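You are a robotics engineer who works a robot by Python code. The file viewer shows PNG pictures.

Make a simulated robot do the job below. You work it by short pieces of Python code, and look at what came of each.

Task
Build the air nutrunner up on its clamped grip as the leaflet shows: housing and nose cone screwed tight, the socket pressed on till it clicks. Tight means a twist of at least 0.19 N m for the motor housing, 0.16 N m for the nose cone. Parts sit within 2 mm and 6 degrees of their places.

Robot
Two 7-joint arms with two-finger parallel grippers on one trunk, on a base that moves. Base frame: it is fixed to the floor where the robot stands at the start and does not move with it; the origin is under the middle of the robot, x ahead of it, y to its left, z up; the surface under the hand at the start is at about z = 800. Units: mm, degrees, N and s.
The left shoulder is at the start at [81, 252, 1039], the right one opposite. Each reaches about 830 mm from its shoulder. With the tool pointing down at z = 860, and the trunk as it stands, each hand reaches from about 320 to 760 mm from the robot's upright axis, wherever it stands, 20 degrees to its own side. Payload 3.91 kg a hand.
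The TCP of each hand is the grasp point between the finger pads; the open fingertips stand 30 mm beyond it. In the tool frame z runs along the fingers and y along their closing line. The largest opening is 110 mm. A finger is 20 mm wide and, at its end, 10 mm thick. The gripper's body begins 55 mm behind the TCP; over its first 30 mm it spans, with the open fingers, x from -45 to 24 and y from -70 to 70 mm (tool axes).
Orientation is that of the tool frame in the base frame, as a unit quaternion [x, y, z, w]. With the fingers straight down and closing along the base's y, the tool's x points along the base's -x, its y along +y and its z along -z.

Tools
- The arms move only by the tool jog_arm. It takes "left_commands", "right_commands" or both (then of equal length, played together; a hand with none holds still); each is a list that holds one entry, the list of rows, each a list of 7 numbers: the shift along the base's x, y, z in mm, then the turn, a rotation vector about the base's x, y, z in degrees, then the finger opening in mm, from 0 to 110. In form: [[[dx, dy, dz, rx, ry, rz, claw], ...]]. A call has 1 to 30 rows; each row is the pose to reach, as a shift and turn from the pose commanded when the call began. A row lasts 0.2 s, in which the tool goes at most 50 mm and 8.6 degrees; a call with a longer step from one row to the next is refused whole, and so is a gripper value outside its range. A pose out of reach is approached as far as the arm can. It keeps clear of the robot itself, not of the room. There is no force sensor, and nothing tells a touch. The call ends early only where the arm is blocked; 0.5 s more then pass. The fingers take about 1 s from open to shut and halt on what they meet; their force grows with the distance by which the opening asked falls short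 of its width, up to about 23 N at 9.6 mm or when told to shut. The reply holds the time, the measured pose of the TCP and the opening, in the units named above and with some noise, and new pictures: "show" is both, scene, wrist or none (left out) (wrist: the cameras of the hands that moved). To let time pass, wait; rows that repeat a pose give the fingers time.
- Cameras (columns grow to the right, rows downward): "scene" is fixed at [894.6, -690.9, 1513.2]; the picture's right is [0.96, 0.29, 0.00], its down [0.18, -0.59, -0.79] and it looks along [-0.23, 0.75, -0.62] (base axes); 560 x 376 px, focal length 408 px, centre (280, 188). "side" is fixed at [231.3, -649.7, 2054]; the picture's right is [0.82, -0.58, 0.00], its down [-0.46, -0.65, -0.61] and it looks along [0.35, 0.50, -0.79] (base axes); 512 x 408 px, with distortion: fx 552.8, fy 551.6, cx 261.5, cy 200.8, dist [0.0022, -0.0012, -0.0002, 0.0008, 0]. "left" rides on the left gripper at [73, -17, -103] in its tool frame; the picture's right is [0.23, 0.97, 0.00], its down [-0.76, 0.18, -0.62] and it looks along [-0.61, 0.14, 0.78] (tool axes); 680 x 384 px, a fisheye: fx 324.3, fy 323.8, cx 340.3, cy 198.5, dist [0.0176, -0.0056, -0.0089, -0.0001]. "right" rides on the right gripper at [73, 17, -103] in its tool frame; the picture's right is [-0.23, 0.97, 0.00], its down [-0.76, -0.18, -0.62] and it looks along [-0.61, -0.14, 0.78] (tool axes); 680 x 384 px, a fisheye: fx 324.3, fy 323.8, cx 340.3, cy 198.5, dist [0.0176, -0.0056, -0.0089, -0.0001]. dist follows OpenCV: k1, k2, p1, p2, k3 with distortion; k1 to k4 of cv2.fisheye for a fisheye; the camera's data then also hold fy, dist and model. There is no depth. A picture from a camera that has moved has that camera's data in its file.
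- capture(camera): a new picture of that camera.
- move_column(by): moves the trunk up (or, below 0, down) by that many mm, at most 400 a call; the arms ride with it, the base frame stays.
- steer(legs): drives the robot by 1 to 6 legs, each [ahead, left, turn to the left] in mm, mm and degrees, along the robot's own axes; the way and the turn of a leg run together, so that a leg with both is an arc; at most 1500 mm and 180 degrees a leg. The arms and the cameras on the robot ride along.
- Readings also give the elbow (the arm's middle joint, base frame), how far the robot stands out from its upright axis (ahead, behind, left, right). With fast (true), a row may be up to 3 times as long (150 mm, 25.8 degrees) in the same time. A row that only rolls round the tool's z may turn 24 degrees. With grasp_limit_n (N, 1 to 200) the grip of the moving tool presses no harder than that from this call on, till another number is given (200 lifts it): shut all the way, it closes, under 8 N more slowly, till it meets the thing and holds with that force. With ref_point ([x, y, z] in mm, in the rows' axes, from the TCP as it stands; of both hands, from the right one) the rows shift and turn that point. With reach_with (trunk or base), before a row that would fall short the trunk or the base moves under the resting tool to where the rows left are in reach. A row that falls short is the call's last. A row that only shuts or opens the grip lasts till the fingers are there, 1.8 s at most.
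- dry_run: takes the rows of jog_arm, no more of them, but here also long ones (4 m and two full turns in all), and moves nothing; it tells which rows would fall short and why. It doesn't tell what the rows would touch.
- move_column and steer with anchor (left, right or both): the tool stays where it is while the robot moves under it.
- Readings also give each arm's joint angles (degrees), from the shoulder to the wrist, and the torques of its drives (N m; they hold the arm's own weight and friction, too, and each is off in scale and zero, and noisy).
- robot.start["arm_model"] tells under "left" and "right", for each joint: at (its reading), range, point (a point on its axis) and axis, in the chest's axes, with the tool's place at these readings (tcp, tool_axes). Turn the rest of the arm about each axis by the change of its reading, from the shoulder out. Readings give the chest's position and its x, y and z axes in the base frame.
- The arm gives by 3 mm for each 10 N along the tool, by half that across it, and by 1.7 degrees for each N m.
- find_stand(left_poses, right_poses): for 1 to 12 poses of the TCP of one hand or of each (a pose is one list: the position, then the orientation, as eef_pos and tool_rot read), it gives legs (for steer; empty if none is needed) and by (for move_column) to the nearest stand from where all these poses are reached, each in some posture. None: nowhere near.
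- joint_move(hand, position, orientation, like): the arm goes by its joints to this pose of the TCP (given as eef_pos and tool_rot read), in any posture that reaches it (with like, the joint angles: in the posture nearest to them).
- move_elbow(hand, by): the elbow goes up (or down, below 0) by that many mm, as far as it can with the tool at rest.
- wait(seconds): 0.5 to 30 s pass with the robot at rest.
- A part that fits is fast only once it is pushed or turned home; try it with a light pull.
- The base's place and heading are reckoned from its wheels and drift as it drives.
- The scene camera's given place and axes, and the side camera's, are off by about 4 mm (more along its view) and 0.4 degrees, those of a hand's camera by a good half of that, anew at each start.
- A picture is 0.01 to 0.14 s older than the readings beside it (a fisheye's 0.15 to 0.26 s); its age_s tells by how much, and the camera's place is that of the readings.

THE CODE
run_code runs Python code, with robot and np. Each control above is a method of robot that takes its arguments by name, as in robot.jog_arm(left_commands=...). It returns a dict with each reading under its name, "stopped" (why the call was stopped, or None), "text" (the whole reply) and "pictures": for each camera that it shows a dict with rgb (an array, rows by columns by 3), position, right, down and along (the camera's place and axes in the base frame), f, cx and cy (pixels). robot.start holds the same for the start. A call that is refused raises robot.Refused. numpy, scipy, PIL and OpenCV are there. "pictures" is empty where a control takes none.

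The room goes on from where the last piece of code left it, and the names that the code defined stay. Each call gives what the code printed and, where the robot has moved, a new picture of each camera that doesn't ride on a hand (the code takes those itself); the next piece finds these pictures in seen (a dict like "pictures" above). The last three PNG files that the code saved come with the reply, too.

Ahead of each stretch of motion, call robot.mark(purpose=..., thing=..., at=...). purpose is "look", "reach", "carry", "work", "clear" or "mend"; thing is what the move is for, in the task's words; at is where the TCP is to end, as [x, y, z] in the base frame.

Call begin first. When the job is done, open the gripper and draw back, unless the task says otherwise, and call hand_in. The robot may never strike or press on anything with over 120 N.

Request:
begin()

```text
The code runs in /workdir/runs/start0.
time: 0.0
left_eef_pos: [351.0, 352.3, 1071.8]
left_tool_rot: [0.0, 1.0, -0.001, 0.0]
left_opening: 109.9
left_joint angles: [26.7, 114.4, 38.1, 121.6, -53.1, 100.4, -135.1]
left_joint torques: [7.1, 9.86, 6.99, -4.39, 0.02, 0.09, -0.06]
left_elbow: [122.7, 545.7, 1189.5]
right_eef_pos: [498.8, -1.6, 1087.5]
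right_tool_rot: [0.0, 1.0, 0.0, 0.0]
right_opening: 110.1
right_joint angles: [139.7, 6.1, -69.2, 75.6, -78.9, 115.2, -105.0]
right_joint torques: [17.98, 1.95, 7.77, -0.8, -0.1, -0.09, 0.06]
right_elbow: [396.7, -261.7, 1141.4]
trunk travel left (down, up): [-300.0, 214.0]
robot x, y, heading: [2.1, 2.9, -0.2]
stands out: [544.0, 316.0, 626.0, 333.0]
chest position: [63.9, 0.3, 1049.8]
chest axes: [[0.8328, 0.0, -0.5536], [0.0, 1.0, 0.0], [0.5536, 0.0, 0.8328]]
at 0 s; pictures: scene, side
```

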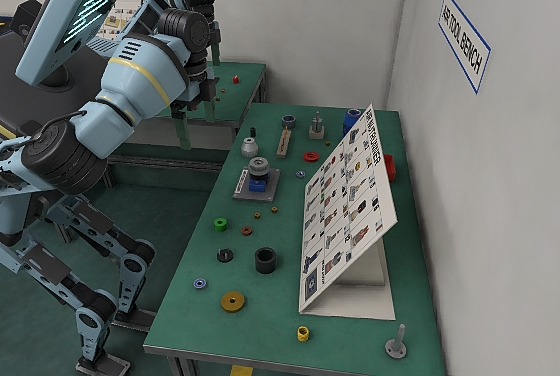

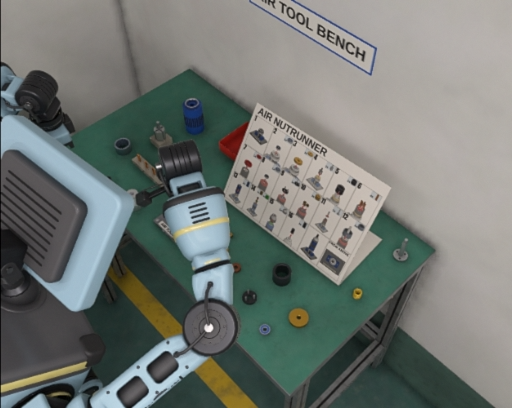

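```python
from PIL import Image
import cv2, json
print(robot.start.keys())
print(robot.start['arm_model'])
P={}
for c in ['scene','side','left','right']:
    r=robot.capture(camera=c)
    p=r['pictures'][c]; P[c]=p
    print(c,{k:v for k,v in p.items() if k!='rgb'})
    im=Image.fromarray(p['rgb']); im=im.resize((im.width*2,im.height*2),Image.LANCZOS); im.save(f'{c}0.png')
print(r['text'])
```

```text
dict_keys(['stopped', 'text', 'time', 'left_eef_pos', 'left_tool_rot', 'left_opening', 'left_joint angles', 'left_joint torques', 'left_elbow', 'right_eef_pos', 'right_tool_rot', 'right_opening', 'right_joint angles', 'right_joint torques', 'right_elbow', 'trunk travel left (down, up)', 'robot x, y, heading', 'stands out', 'chest position', 'chest axes', 'pictures', 'arm_model'])
{'left': {'at': [26.7, 114.36, 38.07, 121.57, -53.06, 100.36, -135.12], 'range': [[-66.0, 170.0], [-23.0, 147.0], [-147.0, 147.0], [2.0, 144.0], [-164.0, 164.0], [-115.0, 115.0], [-172.0, 172.0]], 'point': [[20.0, 182.0, 0.0], [20.0, 252.0, 0.0], [1.5, 343.0, 36.8], [-28.2, 547.5, 148.3], [21.5, 498.6, 223.8], [122.0, 353.7, 335.8], [152.5, 353.7, 290.0]], 'axis': [[0.0, -1.0, 0.0], [0.8934, 0.0, 0.4493], [0.1853, -0.911, -0.3685], [0.8731, 0.3248, -0.3637], [-0.4813, 0.6937, -0.5359], [0.5872, 0.7091, 0.3904], [-0.5536, 0.0, 0.8328]], 'slides': [False, False, False, False, False, False, False], 'tcp': [227.2, 353.7, 177.6], 'tool_axes': [[-0.8328, -0.0007, -0.5536], [-0.0006, 1.0, -0.0004], [0.5536, 0.0, -0.8328]]}, 'right': {'at': [139.71, 6.1, -69.22, 75.62, -78.86, 115.16, -105.04], 'range': [[-66.0, 170.0], [-23.0, 147.0], [-147.0, 147.0], [2.0, 144.0], [-164.0, 164.0], [-115.0, 115.0], [-172.0, 172.0]], 'point': [[20.0, -182.0, 0.0], [20.0, -252.0, 0.0], [84.2, -262.6, 75.7], [227.8, -259.5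, 261.6], [244.0, -183.5, 328.9], [235.6, -0.9, 430.0], [266.1, -0.9, 384.2]], 'axis': [[0.0, -1.0, 0.0], [0.7628, 0.0, -0.6466], [0.643, -0.1062, 0.7585], [-0.7376, -0.3527, 0.5758], [-0.0403, 0.8742, 0.4839], [-0.8039, 0.2593, -0.5353], [0.5542, -0.0001, -0.8324]], 'slides': [False, False, False, False, False, False, False], 'tcp': [340.9, -0.9, 271.9], 'tool_axes': [[-0.8324, -0.0002, -0.5542], [-0.0001, 1.0, -0.0001], [0.5542, -0.0001, -0.8324]]}}
scene {'position': array([ 894.6, -690.9, 1513.2]), 'right': array([0.9558, 0.2941, 0.    ]), 'down': array([ 0.1818, -0.5907, -0.7862]), 'along': array([-0.2312,  0.7514, -0.618 ]), 'f': 407.9, 'cx': 280.0, 'cy': 188.0, 'age_s': 0.092}
side {'position': array([ 231.3, -649.7, 2054. ]), 'right': array([ 0.8175, -0.576 ,  0.    ]), 'down': array([-0.4559, -0.647 , -0.6112]), 'along': array([ 0.352 ,  0.4996, -0.7915]), 'f': 552.8, 'cx': 261.5, 'cy': 200.8, 'fy': 551.6, 'dist': array([ 0.0022, -0.0012, -0.0002,  0.0008,  0.    ]), 'model': 'radial', 'age_s': 0.078}
left {'position': array([ 277.1,  336.9, 1174.7]), 'right': array([-2.283e-01,  9.736e-01,  4.000e-04]), 'down': array([0.7614, 0.1782, 0.6231]), 'along': array([ 0.6066,  0.1425, -0.7821]), 'f': 324.3, 'cx': 340.3, 'cy': 198.5, 'fy': 323.8, 'dist': array([ 0.0176, -0.0056, -0.0089, -0.0001]), 'model': 'fisheye', 'age_s': 0.225}
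right {'position': array([ 425.2,   17.1, 1189.1]), 'right': array([ 2.293e-01,  9.734e-01, -1.000e-04]), 'down': array([ 0.761 , -0.1792,  0.6234]), 'along': array([ 0.6069, -0.143 , -0.7819]), 'f': 324.3, 'cx': 340.3, 'cy': 198.5, 'fy': 323.8, 'dist': array([ 0.0176, -0.0056, -0.0089, -0.0001]), 'model': 'fisheye', 'age_s': 0.253}
taken
at 0 s; pictures: side0.png, left0.png, right0.png
```

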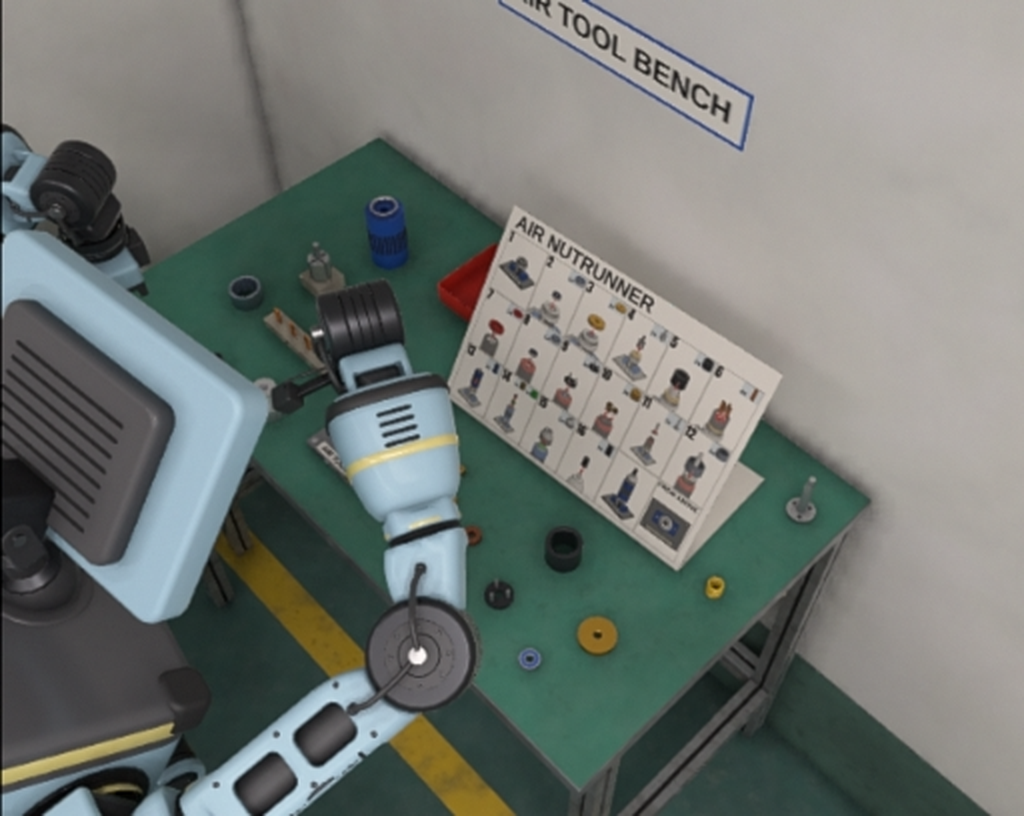

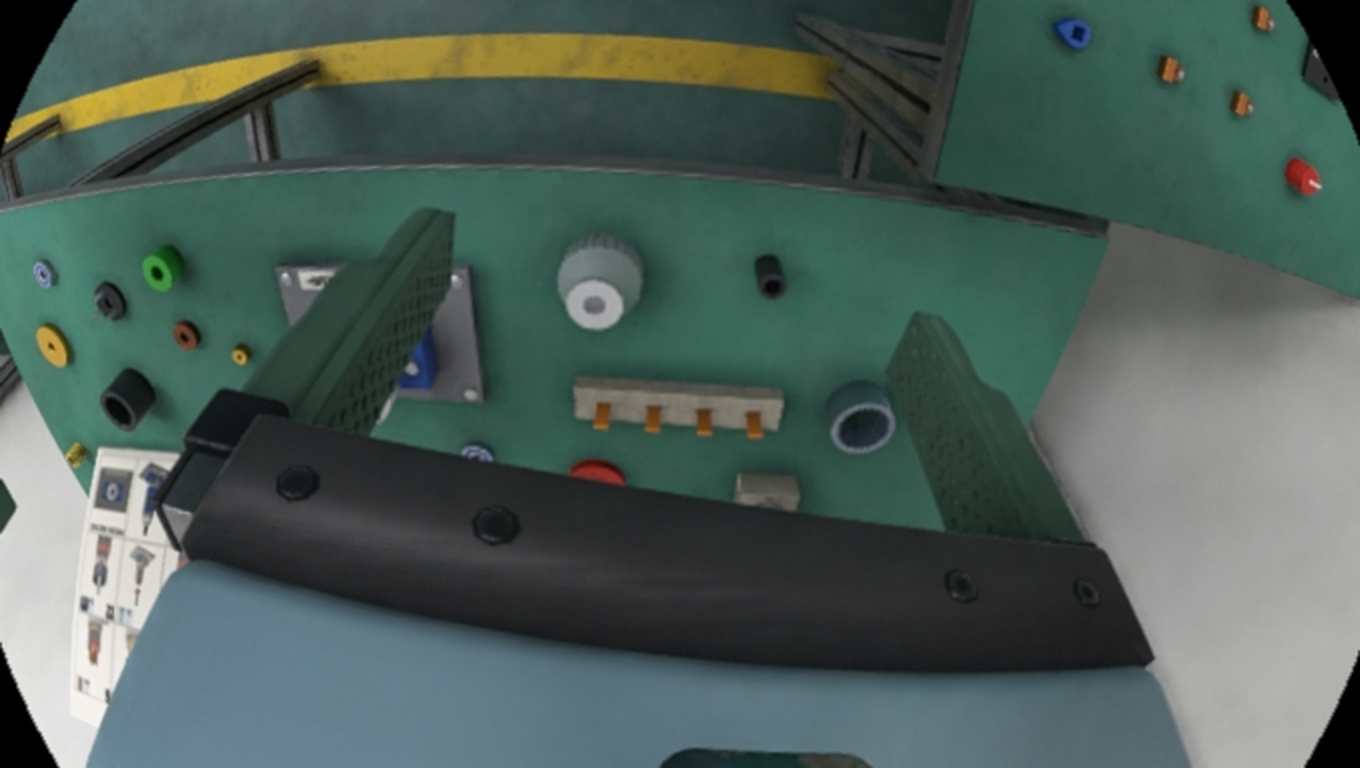

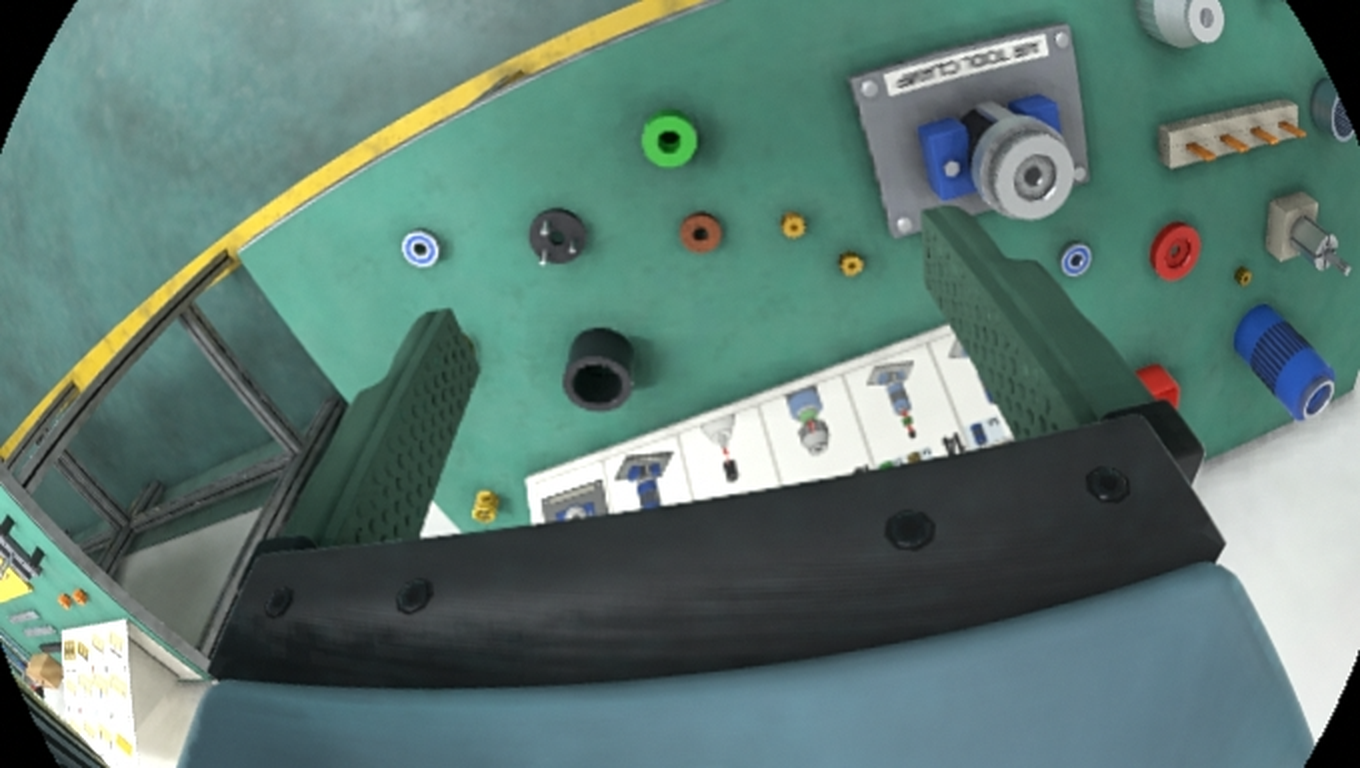

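```python
from scipy.spatial.transform import Rotation as Rot
def cap(c,n=1):
    ps=[robot.capture(camera=c)['pictures'][c] for i in range(n)]
    p=dict(ps[-1])
    if n>1:
        p['rgb']=np.mean([q['rgb'].astype(float) for q in ps],0).round().astype(np.uint8)
        for k in ['position','right','down','along']:
            p[k]=np.mean([q[k] for q in ps],0)
    return p
def camR(p):
    M=np.stack([p['right'],p['down'],p['along']],1)
    u,s,vt=np.linalg.svd(M); return u@vt
def ray(p,u,v):
    fx=p['f'];fy=p.get('fy',fx)
    x=(u-p['cx'])/fx;y=(v-p['cy'])/fy
    if p.get('model')=='fisheye':
        td=np.hypot(x,y);k=p['dist'];t=td
        for i in range(20):
            t=td/(1+k[0]*t**2+k[1]*t**4+k[2]*t**6+k[3]*t**8)
        d=np.array([np.sin(t)*x/max(td,1e-9),np.sin(t)*y/max(td,1e-9),np.cos(t)])
    else:
        d=np.array([x,y,1.]);d/=np.linalg.norm(d)
    return camR(p)@d
def proj(p,X):
    X=np.asarray(X,float);d=(X-p['position'])@camR(p)
    fx=p['f'];fy=p.get('fy',fx)
    if p.get('model')=='fisheye':
        r=np.hypot(d[...,0],d[...,1]);t=np.arctan2(r,d[...,2]);k=p['dist']
        td=t*(1+k[0]*t**2+k[1]*t**4+k[2]*t**6+k[3]*t**8)
        s=td/np.maximum(r,1e-9)
        return np.stack([p['cx']+fx*d[...,0]*s,p['cy']+fy*d[...,1]*s],-1)
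    return np.stack([p['cx']+fx*d[...,0]/d[...,2],p['cy']+fy*d[...,1]/d[...,2]],-1)
def onz(p,u,v,z):
    d=ray(p,u,v);return p['position']+d*(z-p['position'][2])/d[2]
def tri(obs):
    A=np.zeros((3,3));b=np.zeros(3)
    for p,u,v in obs:
        d=ray(p,u,v);M=np.eye(3)-np.outer(d,d);A+=M;b+=M@p['position']
    X=np.linalg.solve(A,b)
    return X,[np.round(proj(p,X)-[u,v],1) for p,u,v in obs]
def crop(p,box,s,name,grid=None):
    rgb=p['rgb'] if isinstance(p,dict) else p
    x0,y0,x1,y1=box
    im=Image.fromarray(rgb).crop(box).resize(((x1-x0)*s,(y1-y0)*s),Image.BICUBIC)
    if grid:
        from PIL import ImageDraw
        d=ImageDraw.Draw(im)
        for x in range((x0//grid+1)*grid,x1,grid):
            d.line([((x-x0+.5)*s,0),((x-x0+.5)*s,8)],fill=(255,255,0));d.text(((x-x0+.5)*s+2,8),str(x),fill=(255,255,0))
        for y in range((y0//grid+1)*grid,y1,grid):
            d.line([(0,(y-y0+.5)*s),(8,(y-y0+.5)*s)],fill=(255,255,0));d.text((10,(y-y0+.5)*s-5),str(y),fill=(255,255,0))
    im.save(name);return im
S0=cap('scene',6);D0=cap('side',6);L0=cap('left',4);R0=cap('right',4)
crop(D0,(215,95,400,290),6,'a.png',20)
crop(S0,(180,95,420,365),5,'b.png',20)
```

```text
at 0 s; pictures: a.png, b.png
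```

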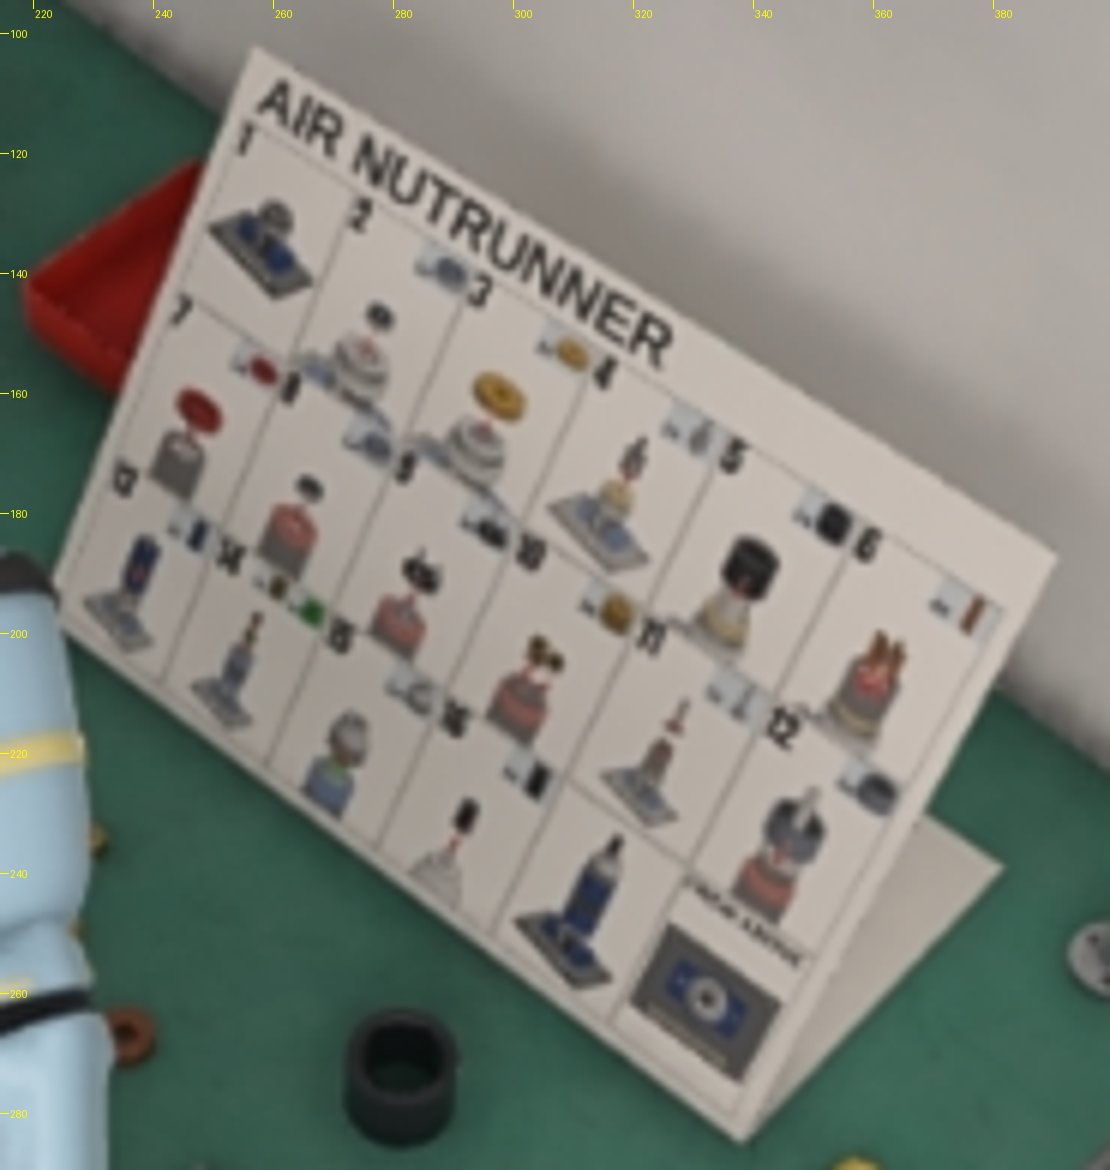

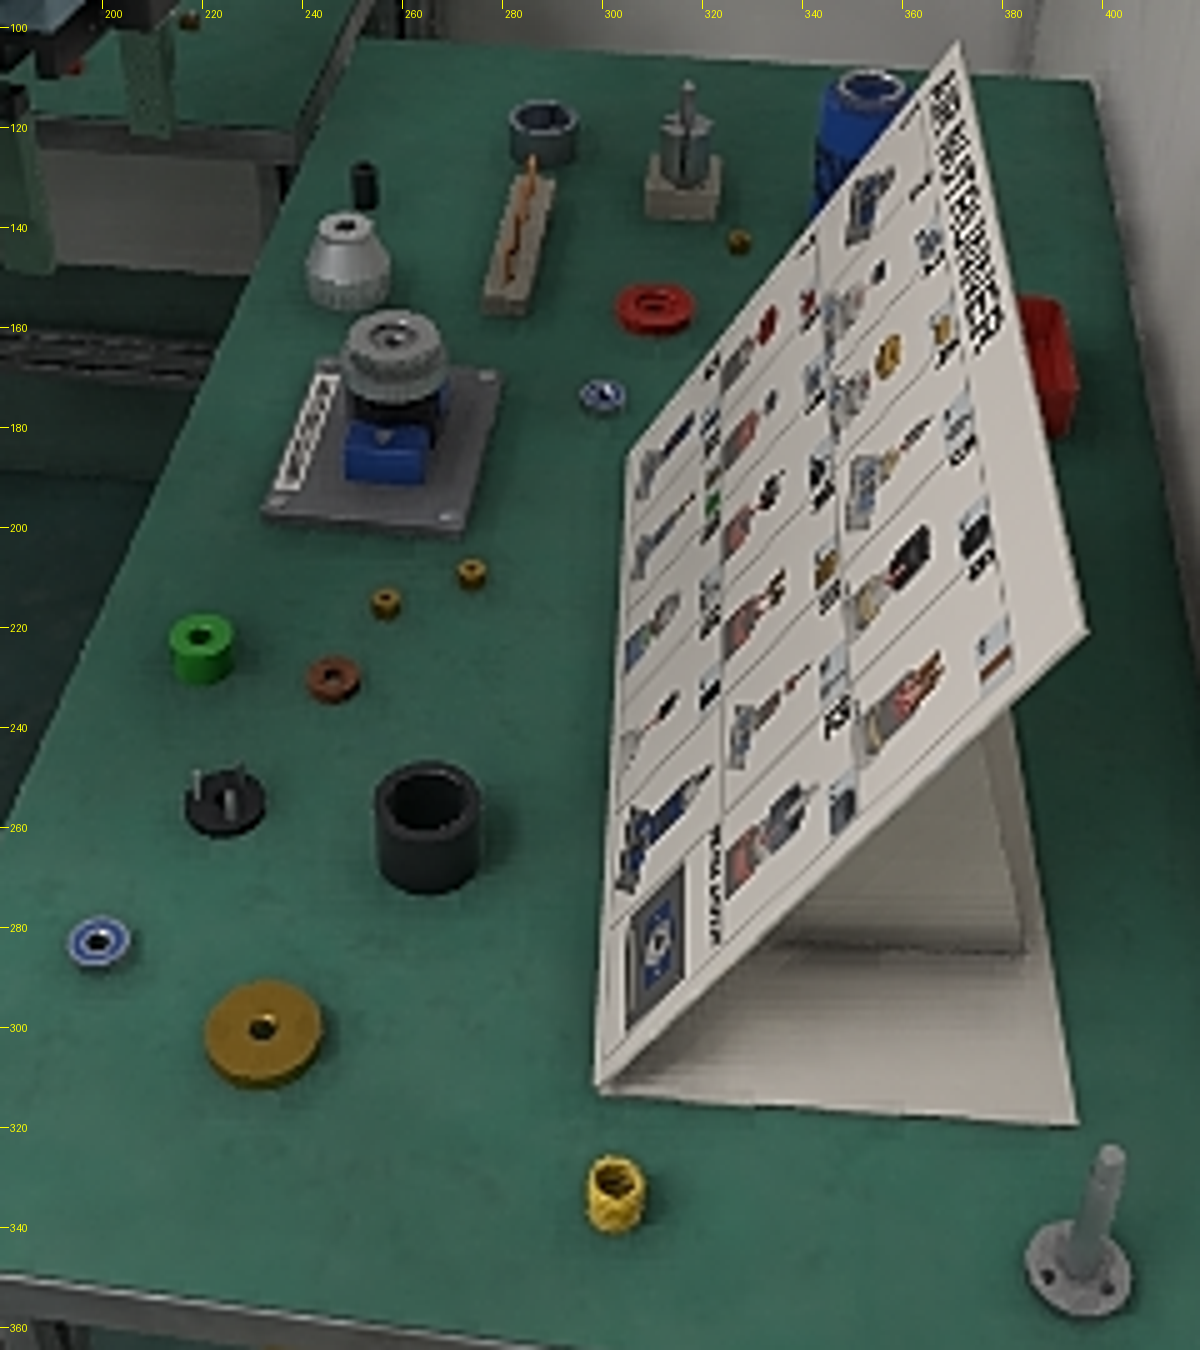

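```python
np.set_printoptions(precision=1,suppress=True,linewidth=150)
def sc(x,y): return (180+x/5-.5,95+y/5-.5)
def sd(x,y): return (x/2-.5,y/2-.5)
h=lambda x,y:(x/2-.5,y/2-.5)
obs={
'bearingA':[(S0,*sc(98,941)),(D0,*sd(530,658)),(R0,*h(420,248)),(L0,*h(43,274))],
'gold':[(S0,*sc(262,1028)),(D0,*sd(597,635)),(L0,*h(52,345))],
'green':[(S0,*sc(200,635)),(R0,*h(669,141)),(L0,*h(160,272))],
'brown':[(S0,*sc(333,675)),(R0,*h(701,233)),(L0,*h(185,336))],
'carrier':[(S0,*sc(225,800)),(R0,*h(557,236)),(D0,*sd(499,594))],
'cyl':[(S0,*sc(428,797)),(R0,*h(598,382)),(D0,*sd(564,542)),(L0,*h(120,408))],
'pl1':[(S0,*sc(386,598)),(R0,*h(794,226)),(L0,*h(240,356))],
'pl2':[(S0,*sc(472,569)),(R0,*h(852,265))],
'pl3':[(S0,*sc(739,238)),(R0,*h(1244,277))],
'bearingB':[(S0,*sc(603,394)),(R0,*h(1077,260))],
'red':[(S0,*sc(655,303)),(R0,*h(1178,252))],
'grip':[(S0,*sc(394,336)),(R0,*h(1035,176))],
'nose':[(S0,*sc(346,226)),(R0,*h(1207,18)),(L0,*h(595,305))],
'socket':[(S0,*sc(364,167)),(L0,*h(773,286))],
'ring':[(S0,*sc(544,117)),(L0,*h(862,427)),(D0,*sd(245,287))],
'rotor':[(S0,*sc(688,84)),(R0,*h(1346,270)),(D0,*sd(316,244))],
'housing':[(S0,*sc(872,88)),(R0,*h(1318,399)),(D0,*sd(384,206))],
'spring':[(S0,*sc(616,1178)),(D0,*sd(716,584)),(R0,*h(485,515))],
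'spindle':[(S0,*sc(1110,1156)),(D0,*sd(811,481))],
'leafTL':[(S0,*sc(958,42)),(D0,215+254/6-.5,95+46/6-.5)],
'leafTR':[(S0,*sc(1088,632)),(D0,215+1058/6-.5,95+556/6-.5)],
'leafBR':[(S0,*sc(597,1085)),(D0,215+742/6-.5,95+1142/6-.5),(R0,*h(526,480))],
}
E={}
for k,o in obs.items():
    X,e=tri(o);E[k]=X;print(k,X,e)
print(onz(S0,*sc(628,458),800))
for c in [(263,515),(462,535),(503,372),(0,1275),(0,830),(352,42),(1095,80)]: print(onz(S0,*sc(*c),800))
crop(R0,(180,0,680,280),3,'a.png',20)
crop(L0,(250,0,680,280),3,'b.png',20)
```

```text
bearingA [ 558.7 -194.4  806.8] [array([ 0.4, -2.3]), array([-0.8,  4.4]), array([1.6, 2.2]), array([0.7, 2.1])]
gold [ 644.9 -216.5  807.5] [array([ 0.5, -2.1]), array([-0.2,  3.7]), array([1. , 2.6])]
green [527.4 -15.3 814.1] [array([-0.1, -0.1]), array([-0.6,  0.2]), array([0.4, 0.1])]
brown [595.8 -11.8 802.8] [array([-0.5, -0.2]), array([-1.2,  0.6]), array([1.1, 0.4])]
carrier [579.1 -99.8 804.1] [array([ 1., -2.]), array([2.2, 3. ]), array([-0.4,  3.6])]
cyl [677.6 -99.9 833.9] [array([-0.1, -1. ]), array([1.5, 1.9]), array([-1. ,  3.9]), array([1., 3.])]
pl1 [602.7  47.8 805.3] [array([-0.4, -0.3]), array([-1.2,  0.7]), array([1.1, 0.2])]
pl2 [639.2  84.6 803.1] [array([ 0., -0.]), array([-0.1, -0.1])]
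pl3 [705.8 450.8 803.3] [array([-0. ,  0.1]), array([0.1, 0.1])]
bearingB [664.8 259.7 802. ] [array([ 0.2, -0.2]), array([-0.4, -0.3])]
red [671.2 361.1 802.7] [array([ 0., -0.]), array([-0.1, -0. ])]
grip [563.1 183.2 872.8] [array([ 0.1, -0.1]), array([-0.3, -0.2])]
nose [477.2 332.  843.2] [array([ 0. , -0.6]), array([-1.7, -0.2]), array([0.6, 0.2])]
socket [450.6 435.6 822.4] [array([ 0.1, -0.1]), array([-0.1, -0.3])]
ring [550.1 540.7 825.7] [array([ 1.1, -1.1]), array([1.6, 3.5]), array([-0.4,  3.6])]
rotor [660.2 504.3 885.1] [array([ 1.7, -0.8]), array([1.7, 2.2]), array([-1. ,  3.3])]
housing [779.7 502.8 901.3] [array([ 1.7, -0.8]), array([1.2, 1.4]), array([-0.9,  2.8])]
spring [ 805.7 -250.4  820.4] [array([ 0.6, -1.8]), array([0.1, 2.8]), array([1.6, 1.6])]
spindle [ 980.  -223.2  873.2] [array([ 1.5, -1.7]), array([0. , 1.6])]
leafTL [ 842.6  241.4 1067.8] [array([ 1.6, -1.6]), array([-0.5,  2. ])]
leafTR [ 934.8 -167.  1064.1] [array([ 1.5, -1.5]), array([-0.2,  1.5])]
leafBR [ 785.2 -202.8  805.7] [array([ 0.3, -1.5]), array([0.2, 2.8]), array([2. , 1.8])]
[693.5 205.6 800. ]
[514.4  97.2 800. ]
[624.2 113.1 800. ]
[600.7 265.2 800. ]
[ 591.7 -349.3  800. ]
[ 485.8 -150.7  800. ]
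[361. 649. 800.]
[912.7 753.5 800. ]
at 0 s; pictures: a.png, b.png
```

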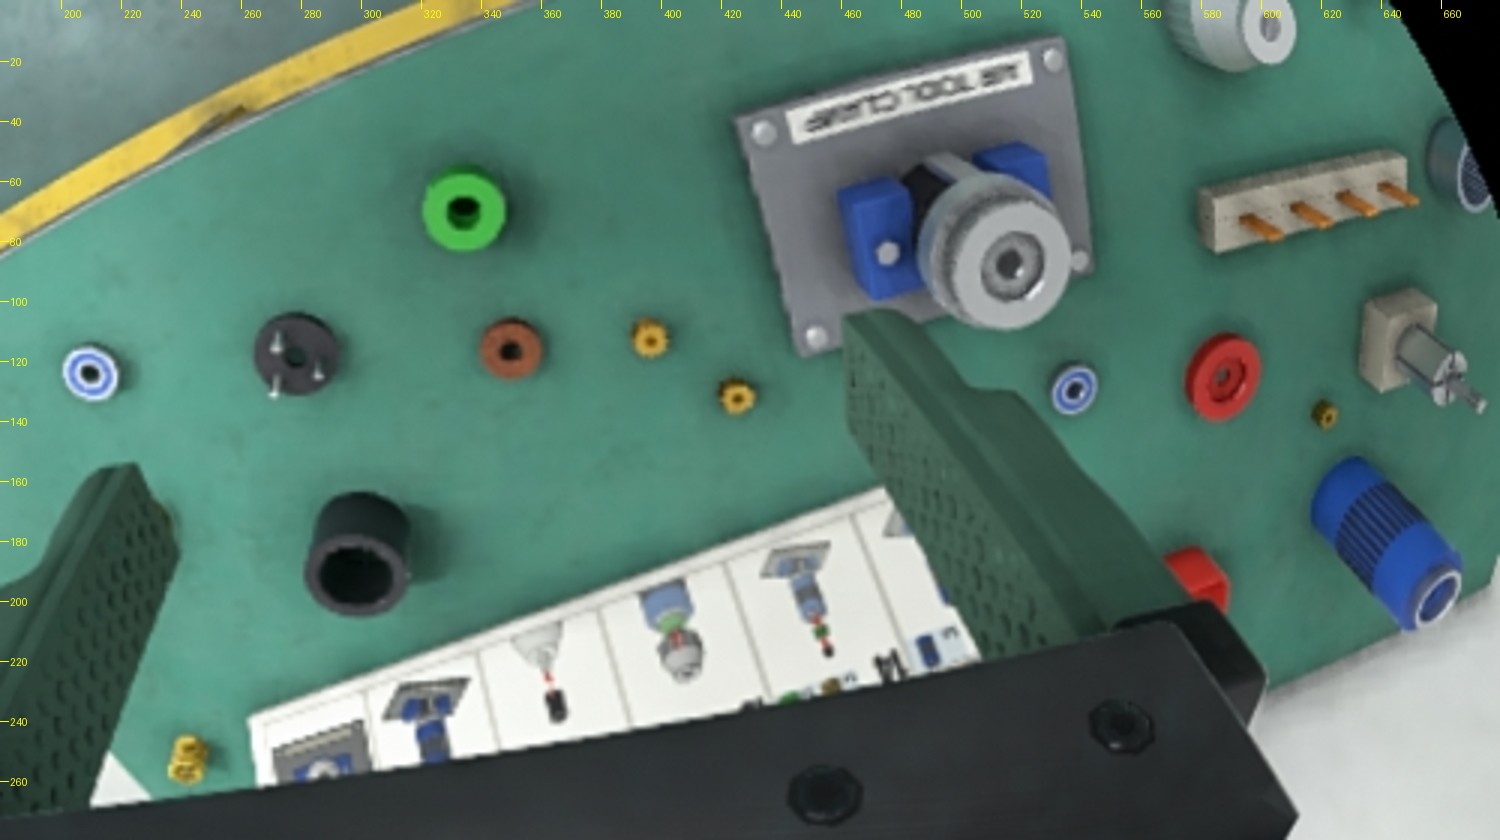

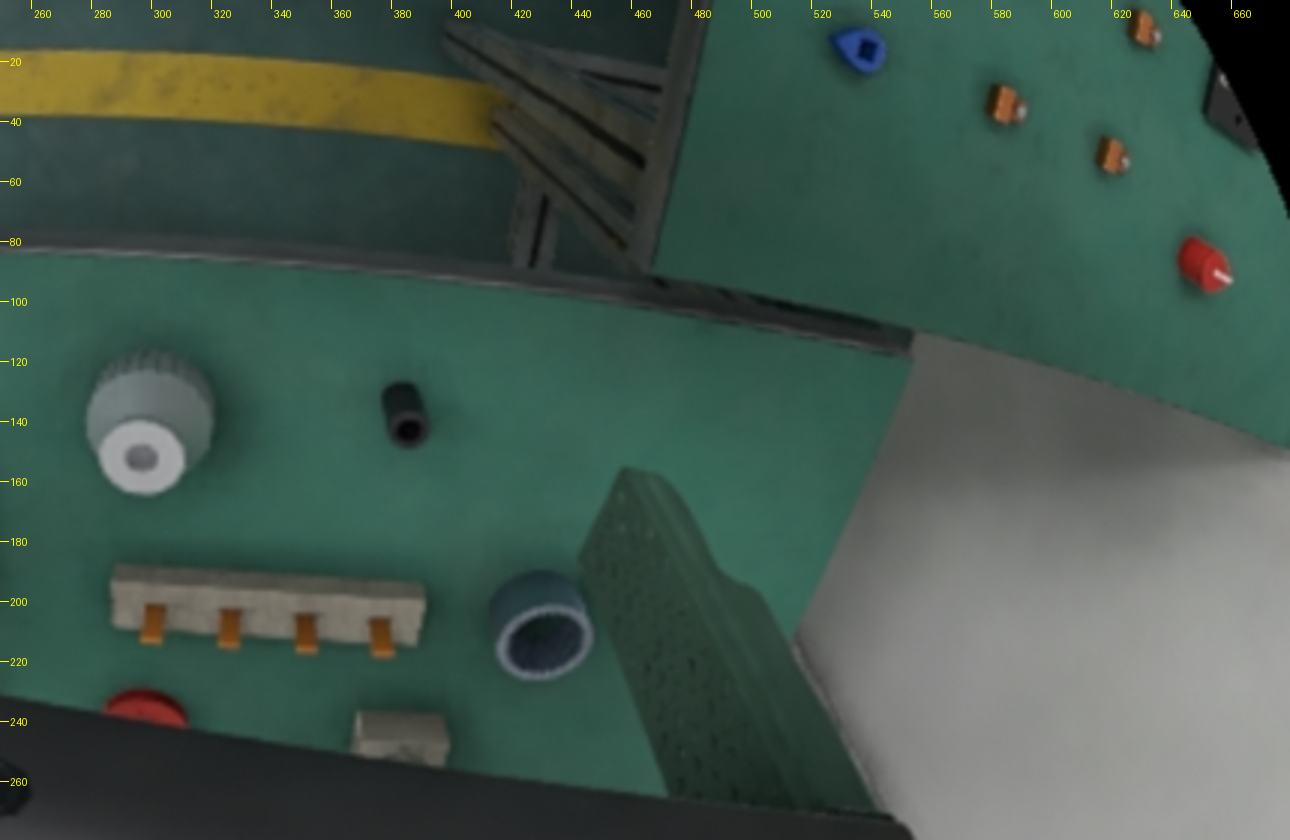

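```python
import time
r=robot.capture(camera='right'); print(r.keys())
ps=[robot.capture(camera='right')['pictures']['right'] for i in range(6)]
np.set_printoptions(precision=4)
for p in ps: print(p['position'],p['along'],p['right'])
np.set_printoptions(precision=1)
print([m for m in dir(robot) if not m.startswith('_')])
q=[0,1,0,0]
for k in ['spindle','spring','gold','housing','rotor','grip','pl3']:
    X=E[k].copy(); X[2]=max(X[2]+10,830)
    for hand in ['left','right']:
        if (hand=='left' and X[1]<0) or (hand=='right' and X[1]>300): continue
        try:
            r=robot.find_stand(**{hand+'_poses':[list(X)+q]})
            print(k,hand,r['text'])
        except Exception as e: print(k,hand,e)
```

```text
dict_keys(['stopped', 'text', 'taken', 'pictures'])
[ 425.2   17.1 1189.1] [ 0.6069 -0.143  -0.7819] [ 0.2293  0.9734 -0.0001]
[ 425.2   17.1 1189.1] [ 0.6069 -0.143  -0.7819] [ 0.2293  0.9734 -0.0001]
[ 425.2   17.1 1189.1] [ 0.6069 -0.143  -0.7819] [ 0.2293  0.9734 -0.0001]
[ 425.2   17.1 1189.1] [ 0.6069 -0.143  -0.7819] [ 0.2293  0.9734 -0.0001]
[ 425.2   17.1 1189.1] [ 0.6069 -0.143  -0.7819] [ 0.2293  0.9734 -0.0001]
[ 425.2   17.1 1189.1] [ 0.6069 -0.143  -0.7819] [ 0.2293  0.9734 -0.0001]
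['Refused', 'start']
spindle right legs: [[375.0, 0.0, 0.0], [0.0, 0.0, 15.0]]
by: 0.0
spring right legs: [[225.0, 0.0, 0.0]]
by: 0.0
gold right legs: [[75.0, 0.0, 0.0]]
by: 0.0
housing left legs: [[225.0, 75.0, 0.0]]
by: 0.0
rotor left legs: [[150.0, 0.0, 0.0]]
by: 0.0
grip left legs: []
by: 0.0
grip right legs: [[150.0, 75.0, 0.0]]
by: 0.0
pl3 left legs: [[150.0, 0.0, 0.0]]
by: 0.0
at 0 s; pictures: scene, side
```

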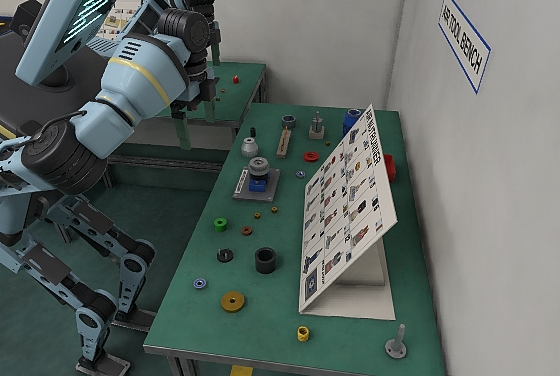

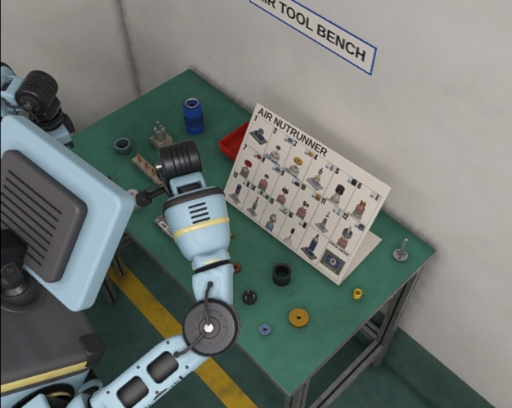

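```python
crop(S0,(0,150,260,376),5,'a.png',20)
for c in [(155,320),(130,368),(112,320),(78,368)]: print(onz(S0,*c,20))
for c in [(145,346),(251,103),(399,111),(200,216),(240,125)]: print('edge',onz(S0,*c,798))
for c in [(581/2,790/2),(870/2,500/2),(380/2,138/2)]: print('edge side',onz(D0,*c,798))
for c in [(241/2,254/2),(350,0)]: print('edge R',onz(R0,*c,798))
for c in [(1109/2,237/2),(300,84),(0,105)]: print('edge L',onz(L0,*c,798))
for c in [(140,255),(98,305)]:
  for y in [-110,110]:
    d=ray(S0,*c);print(c,y,S0['position']+d*(y-S0['position'][1])/d[1])
crop(D0,(0,100,300,408),4,'b.png',20)
```

```text
[ 98.3 113.7  20. ]
[117.1 -98.9  20. ]
[-74.2  60.7  20. ]
[ -71.5 -156.9   20. ]
edge [ 524.7 -361.2  798. ]
edge [363.9 653.2 798. ]
edge [914.9 754.  798. ]
edge [462.3   4.3 798. ]
edge [386.2 481.1 798. ]
edge side [ 523.8 -348.2  798. ]
edge side [1074.4 -262.   798. ]
edge side [922.5 768.3 798. ]
edge R [ 515.3 -349.7  798. ]
edge R [451.8  22.1 798. ]
edge L [355.5 672.  798. ]
edge L [408.9 318.3 798. ]
edge L [ 496.6 -262.5  798. ]
(140, 255) -110 [ 338.9 -110.   729. ]
(140, 255) 110 [128.5 110.  432. ]
(98, 305) -110 [ 114.2 -110.   426.1]
(98, 305) 110 [-181.3  110.    14.4]
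at 0 s; pictures: a.png, b.png
```

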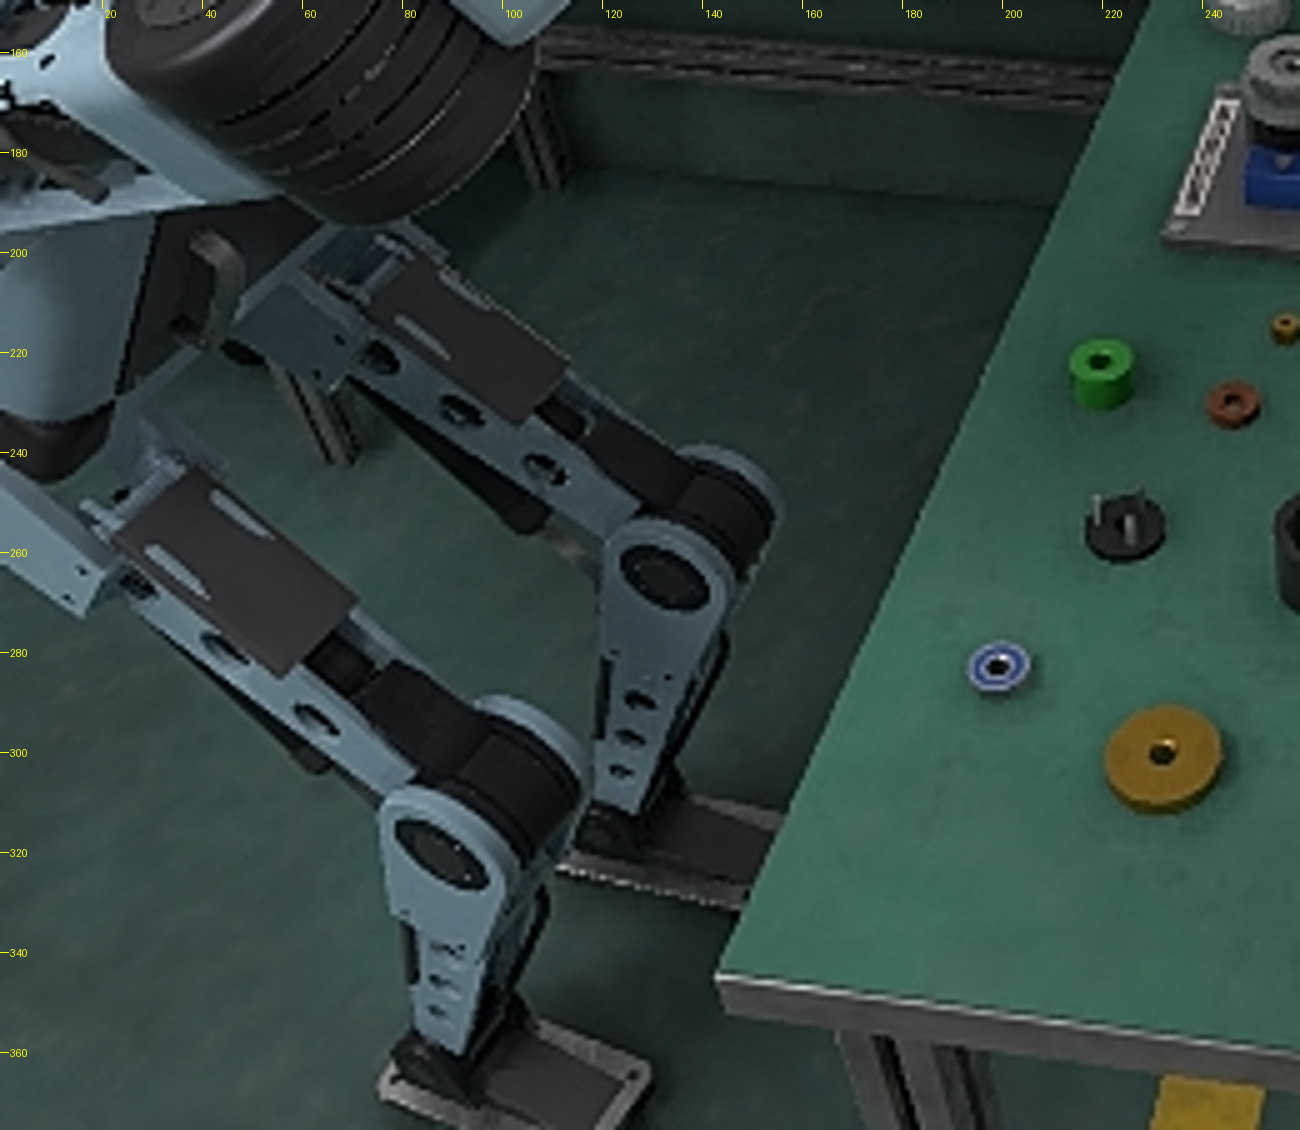

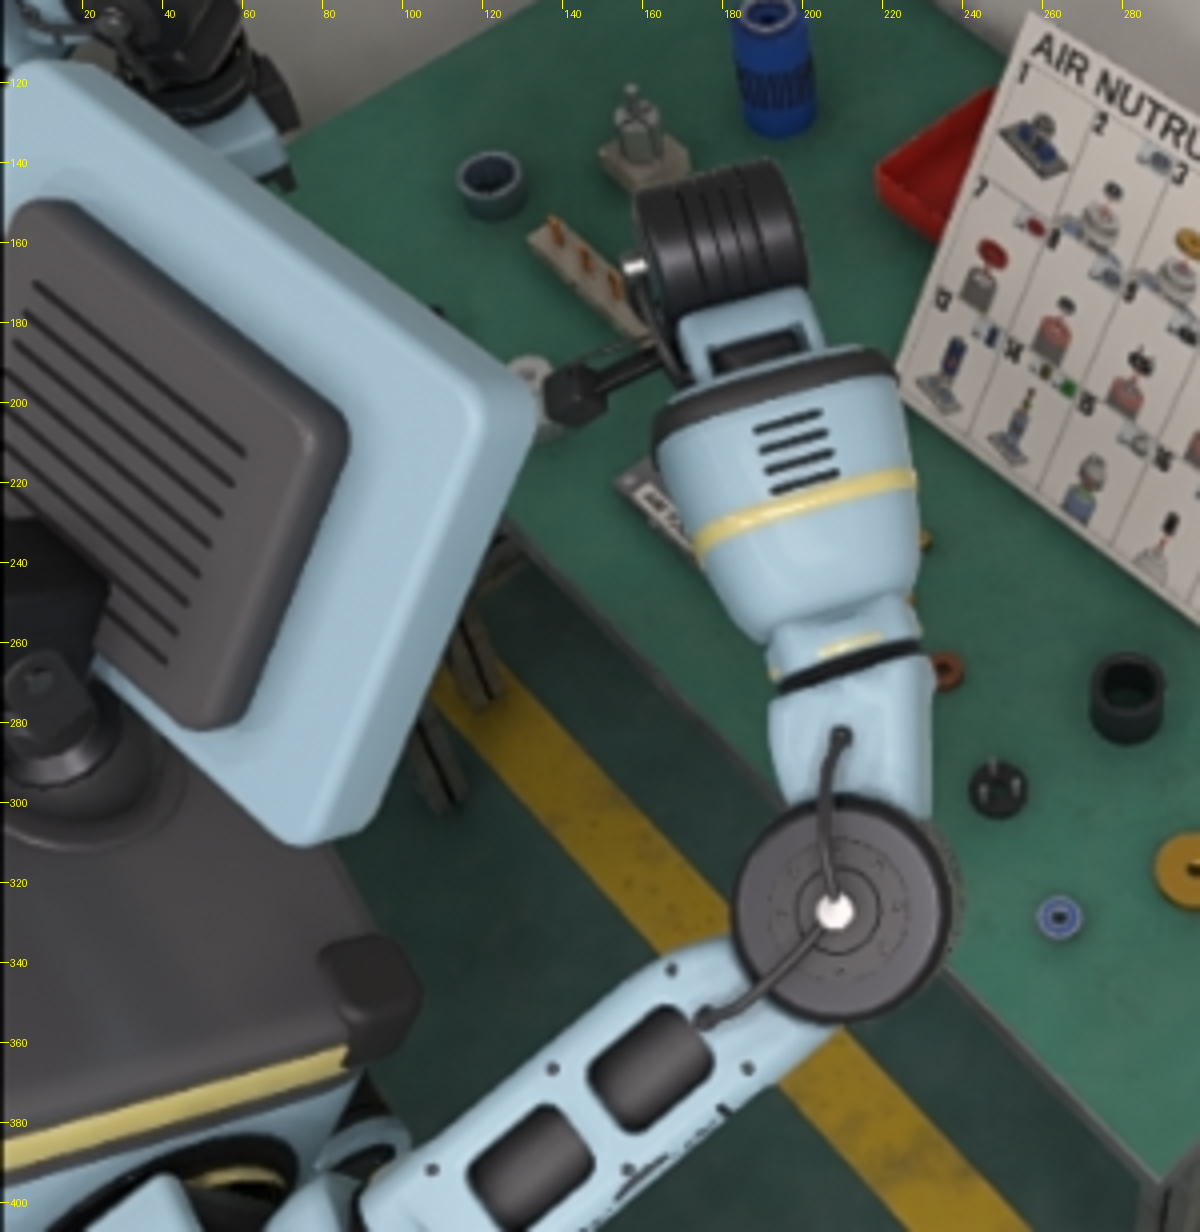

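```python
AM=robot.start['arm_model']
ST=dict(robot.start)
def fk(hand,q,chest=None):
    m=AM[hand];R=np.eye(3);t=np.zeros(3);pts=[];axs=[]
    for i in range(7):
        a=np.array(m['axis'][i]);a=a/np.linalg.norm(a);p=np.array(m['point'][i])
        pts.append(R@p+t);axs.append(R@a)
        Ri=Rot.from_rotvec(a*np.radians(q[i]-m['at'][i])).as_matrix()
        t=R@(p-Ri@p)+t;R=R@Ri
    tcp=R@np.array(m['tcp'])+t;T=R@np.array(m['tool_axes']).T
    if chest is None: chest=(np.array(ST['chest position']),np.array(ST['chest axes']).T)
    c,C=chest
    return c+C@tcp,C@T,np.array([c+C@p for p in pts]),np.array([C@a for a in axs])
for hd in ['left','right']:
    o=fk(hd,ST[hd+'_joint angles']);print(o[0],o[1].round(3),o[2])
DOWN=np.array([[-1,0,0],[0,1,0],[0,0,-1.]])
def Rz(a): return Rot.from_euler('z',a,degrees=True).as_matrix()
def Ry(a): return Rot.from_euler('y',a,degrees=True).as_matrix()
def Rx(a): return Rot.from_euler('x',a,degrees=True).as_matrix()
def ori(yaw,tilt=0,roll=0):
    # yaw: direction in which the camera looks (tool -x); tilt>0 swings the fingers that way
    return Rz(yaw)@Ry(-tilt)@Rx(roll)@DOWN
CMD={'left':[np.array([351.,352.3,1071.8]),DOWN.copy(),110.],'right':[np.array([498.8,-1.6,1087.5]),DOWN.copy(),110.]}
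def torow(hand,p,R,g):
    p0,R0_,_=CMD[hand]
    return list(map(float,np.r_[np.array(p)-p0,np.degrees(Rot.from_matrix(R@R0_.T).as_rotvec()),g]))
def virt(stand,p,R):
    x,y,h=stand
    return Rz(-h)@(np.array(p,float)-[x,y,0]),Rz(-h)@R
def dry(hand,poses,stand=None):
    rows=[]
    for p,R in poses:
        if stand: p,R=virt(stand,p,R)
        rows.append(torow(hand,p,R,CMD[hand][2]))
    return robot.dry_run(**{hand+'_commands':[rows]})
stand=(190,120,14)
r=dry('right',[([559,-194,900],ori(0)),([559,-194,828],ori(0)),([563,183,1000],ori(45)),([563,183,900],ori(45)),([563,183,1080],ori(45)),([806,-250,900],ori(0)),([806,-250,830],ori(0)),([975,-223,880],ori(45,30))],stand)
print(r.keys());print(r['text'])
r=dry('left',[([665,260,900],ori(0)),([665,260,828],ori(0)),([563,183,1000],ori(0)),([563,183,900],ori(0)),([563,183,1080],ori(0)),([780,503,1000],ori(0)),([780,503,890],ori(0)),([451,436,900],ori(0)),([451,436,830],ori(0))],stand)
print(r['text'])
```

```text
[ 351.3  354.  1072. ] [[-1. -0.  0.]
 [-0.  1.  0.]
 [-0.  0. -1.]] [[  80.6  182.3 1038.7]
 [  80.6  252.3 1038.7]
 [  85.5  343.3 1079.7]
 [ 122.5  547.7 1189.1]
 [ 205.7  498.7 1224.5]
 [ 351.3  353.7 1262. ]
 [ 351.3  353.8 1207. ]]
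[ 498.5   -0.8 1087.6] [[-1.  0.  0.]
 [ 0.  1. -0.]
 [-0. -0. -1.]] [[  80.6 -181.7 1038.7]
 [  80.6 -251.7 1038.7]
 [ 175.9 -262.3 1066.2]
 [ 398.4 -259.2 1141.5]
 [ 449.2 -183.2 1188.6]
 [ 498.3   -0.7 1277.5]
 [ 498.3   -0.7 1222.5]]
dict_keys(['stopped', 'text', 'right hand would fall short', 'pictures'])
right hand would fall short: row 1, 2, 3, 8 (row 1: joint 4 at its end (1 is at the shoulder); short by 49.0 mm and 1.0 degrees; another posture of the arm reaches the last pose; with reach_with the robot looks for a place from which the rows are in reach)
left hand would fall short: row 1, 2, 3, 4, 5, 6, 7, 9 (row 1: joint 2 at its end (1 is at the shoulder); short by 112.0 mm and 4.0 degrees; the last pose is in reach with the trunk moved by 50.0 mm; with reach_with the robot looks for a place from which the rows are in reach)
at 0 s; pictures: scene, side
```

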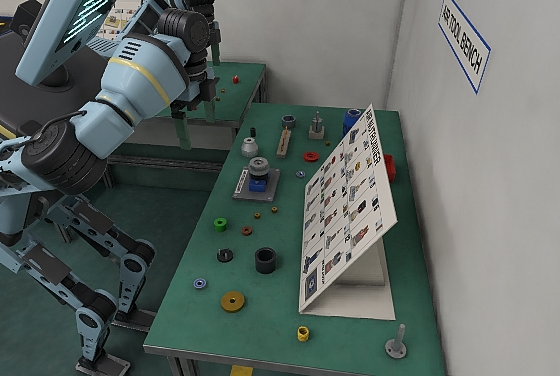

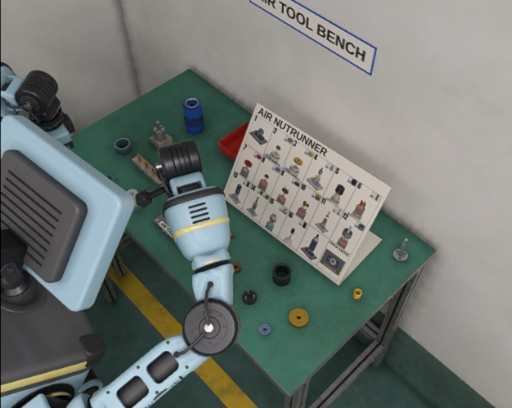

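```python
RNG={h:np.array(AM[h]['range']) for h in AM}
def ikstep(hand,q,p,R,chest=None,iters=60,w=0.0):
    q=np.array(q,float);lo,hi=RNG[hand].T
    for it in range(iters):
        t,T,pts,axs=fk(hand,q,chest)
        e=np.r_[(p-t)/200,Rot.from_matrix(R@T.T).as_rotvec()]
        J=np.vstack([np.cross(axs,t-pts).T/200,axs.T])
        Jp=J.T@np.linalg.inv(J@J.T+1e-4*np.eye(6))
        dq=Jp@e
        if w and it<iters-8:
            m1=q-lo;m2=hi-q
            g=np.exp(-m1/10)-np.exp(-m2/10)
            dq+=(np.eye(7)-Jp@J)@g*w/max(np.abs(g).max(),.05)
        n=np.abs(dq).max()
        if n>.3:dq*=.3/n
        q=np.clip(q+np.degrees(dq),lo,hi)
        if not w and np.linalg.norm(e)<1e-4:break
    t,T,pts,axs=fk(hand,q,chest)
    err=np.linalg.norm(p-t)+200*np.linalg.norm(Rot.from_matrix(R@T.T).as_rotvec())
    return q,err,np.minimum(q-lo,hi-q).min(),pts
def ikall(hand,p,R,chest=None,n=10,seed=0):
    rs=np.random.RandomState(seed);out=[]
    for i in range(n):
        q0=RNG[hand][:,0]+(RNG[hand][:,1]-RNG[hand][:,0])*rs.uniform(.1,.9,7)
        q,e,m,pts=ikstep(hand,q0,np.array(p,float),R,chest,50,.1)
        if e<1 and all(np.abs(q-o[0]).max()>15 for o in out): out.append((q,m,pts[3]))
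    return sorted(out,key=lambda o:-o[1])
t0=time.time()
stand=(150,120,12)
for hand,L in [('right',[([559,-194,828],ori(0)),([563,183,900],ori(45)),([563,183,1060],ori(45)),([806,-250,830],ori(0)),([527,-15,830],ori(0))]),('left',[([665,260,828],ori(0)),([563,183,900],ori(0)),([563,183,1060],ori(0)),([780,503,890],ori(0)),([451,436,830],ori(0))])]:
    for p,R in L:
        print(hand,p)
        for o in ikall(hand,*virt(stand,p,R),n=10)[:4]: print('   ',o[0].round(),round(o[1]),o[2].round())
print(time.time()-t0)
```

```text
right [559, -194, 828]
    [  9.  83.  23. 137.  85. -94.  56.] 7 [  93. -583. 1000.]
    [   7.   83.   25.  137.  -95.   93. -124.] 7 [  93. -584. 1003.]
    [ 116.   93.  -87.  137.  -93.   87. -124.] 7 [  95. -586. 1038.]
right [563, 183, 900]
    [ 137.   19.  -95.  112.  -78.   84. -121.] 31 [ 396. -331. 1114.]
right [563, 183, 1060]
    [ 151.   18.  -85.  100.  -61.   98. -127.] 17 [ 368. -324. 1193.]
right [806, -250, 830]
    [106.  62. -67.  75.  80. -95.  24.] 20 [ 259. -531.  996.]
    [ 126.   63.  -97.   75.  -88.   86. -156.] 16 [ 259. -534. 1042.]
    [ 112.   62.  -76.   75.  -96.   92. -156.] 16 [ 258. -533. 1011.]
    [ 112.   -8.   75.   75.  -75. -100.  -53.] 15 [ 409. -236.  977.]
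right [527, -15, 830]
    [-23. 132.  48. 142.  92. -64.  98.] 2 [ 291. -483. 1156.]
    [-21. 133.  47. 142. -87.  62. -82.] 2 [ 291. -480. 1162.]
    [103.  56. -72. 142. -97.  99. -83.] 2 [ 282. -510.  973.]
    [ 140.   55. -112.  142.  -91.   77.  -82.] 2 [ 290. -507. 1088.]
left [665, 260, 828]
    [ 129.   15. -101.   87.  -84.   81. -120.] 34 [ 409.  309. 1064.]
left [563, 183, 900]
    [137.  10. -95. 105. -78.  84. -99.] 31 [ 404.  283. 1115.]
left [563, 183, 1060]
    [ 152.    9.  -85.   93.  -62.   97. -105.] 18 [ 374.  277. 1197.]
left [780, 503, 890]
    [115. -18.  54.  43. 120. 106. 149.] 5 [ 404.  173. 1010.]
    [ 116.  -18.   56.   43.  -61. -105.  -31.] 5 [ 404.  171. 1012.]
    [ 111.  -14.   37.   43.  -42. -111.  -26.] 4 [405. 191. 990.]
    [ 130.   20.  -99.   43.  -81.   90. -169.] 3 [ 402.  337. 1073.]
left [451, 436, 830]
    [-18. 127.  42. 139.  94. -63.  64.] 5 [ 263.  506. 1156.]
    [ 101.   62.  -69.  139.  -96.   98. -117.] 5 [252. 533. 979.]
    [ 129.   63. -100.  139.  -93.   85. -116.] 5 [ 257.  536. 1050.]
3.515169143676758
at 0 s; pictures: none, as the robot has not moved
```

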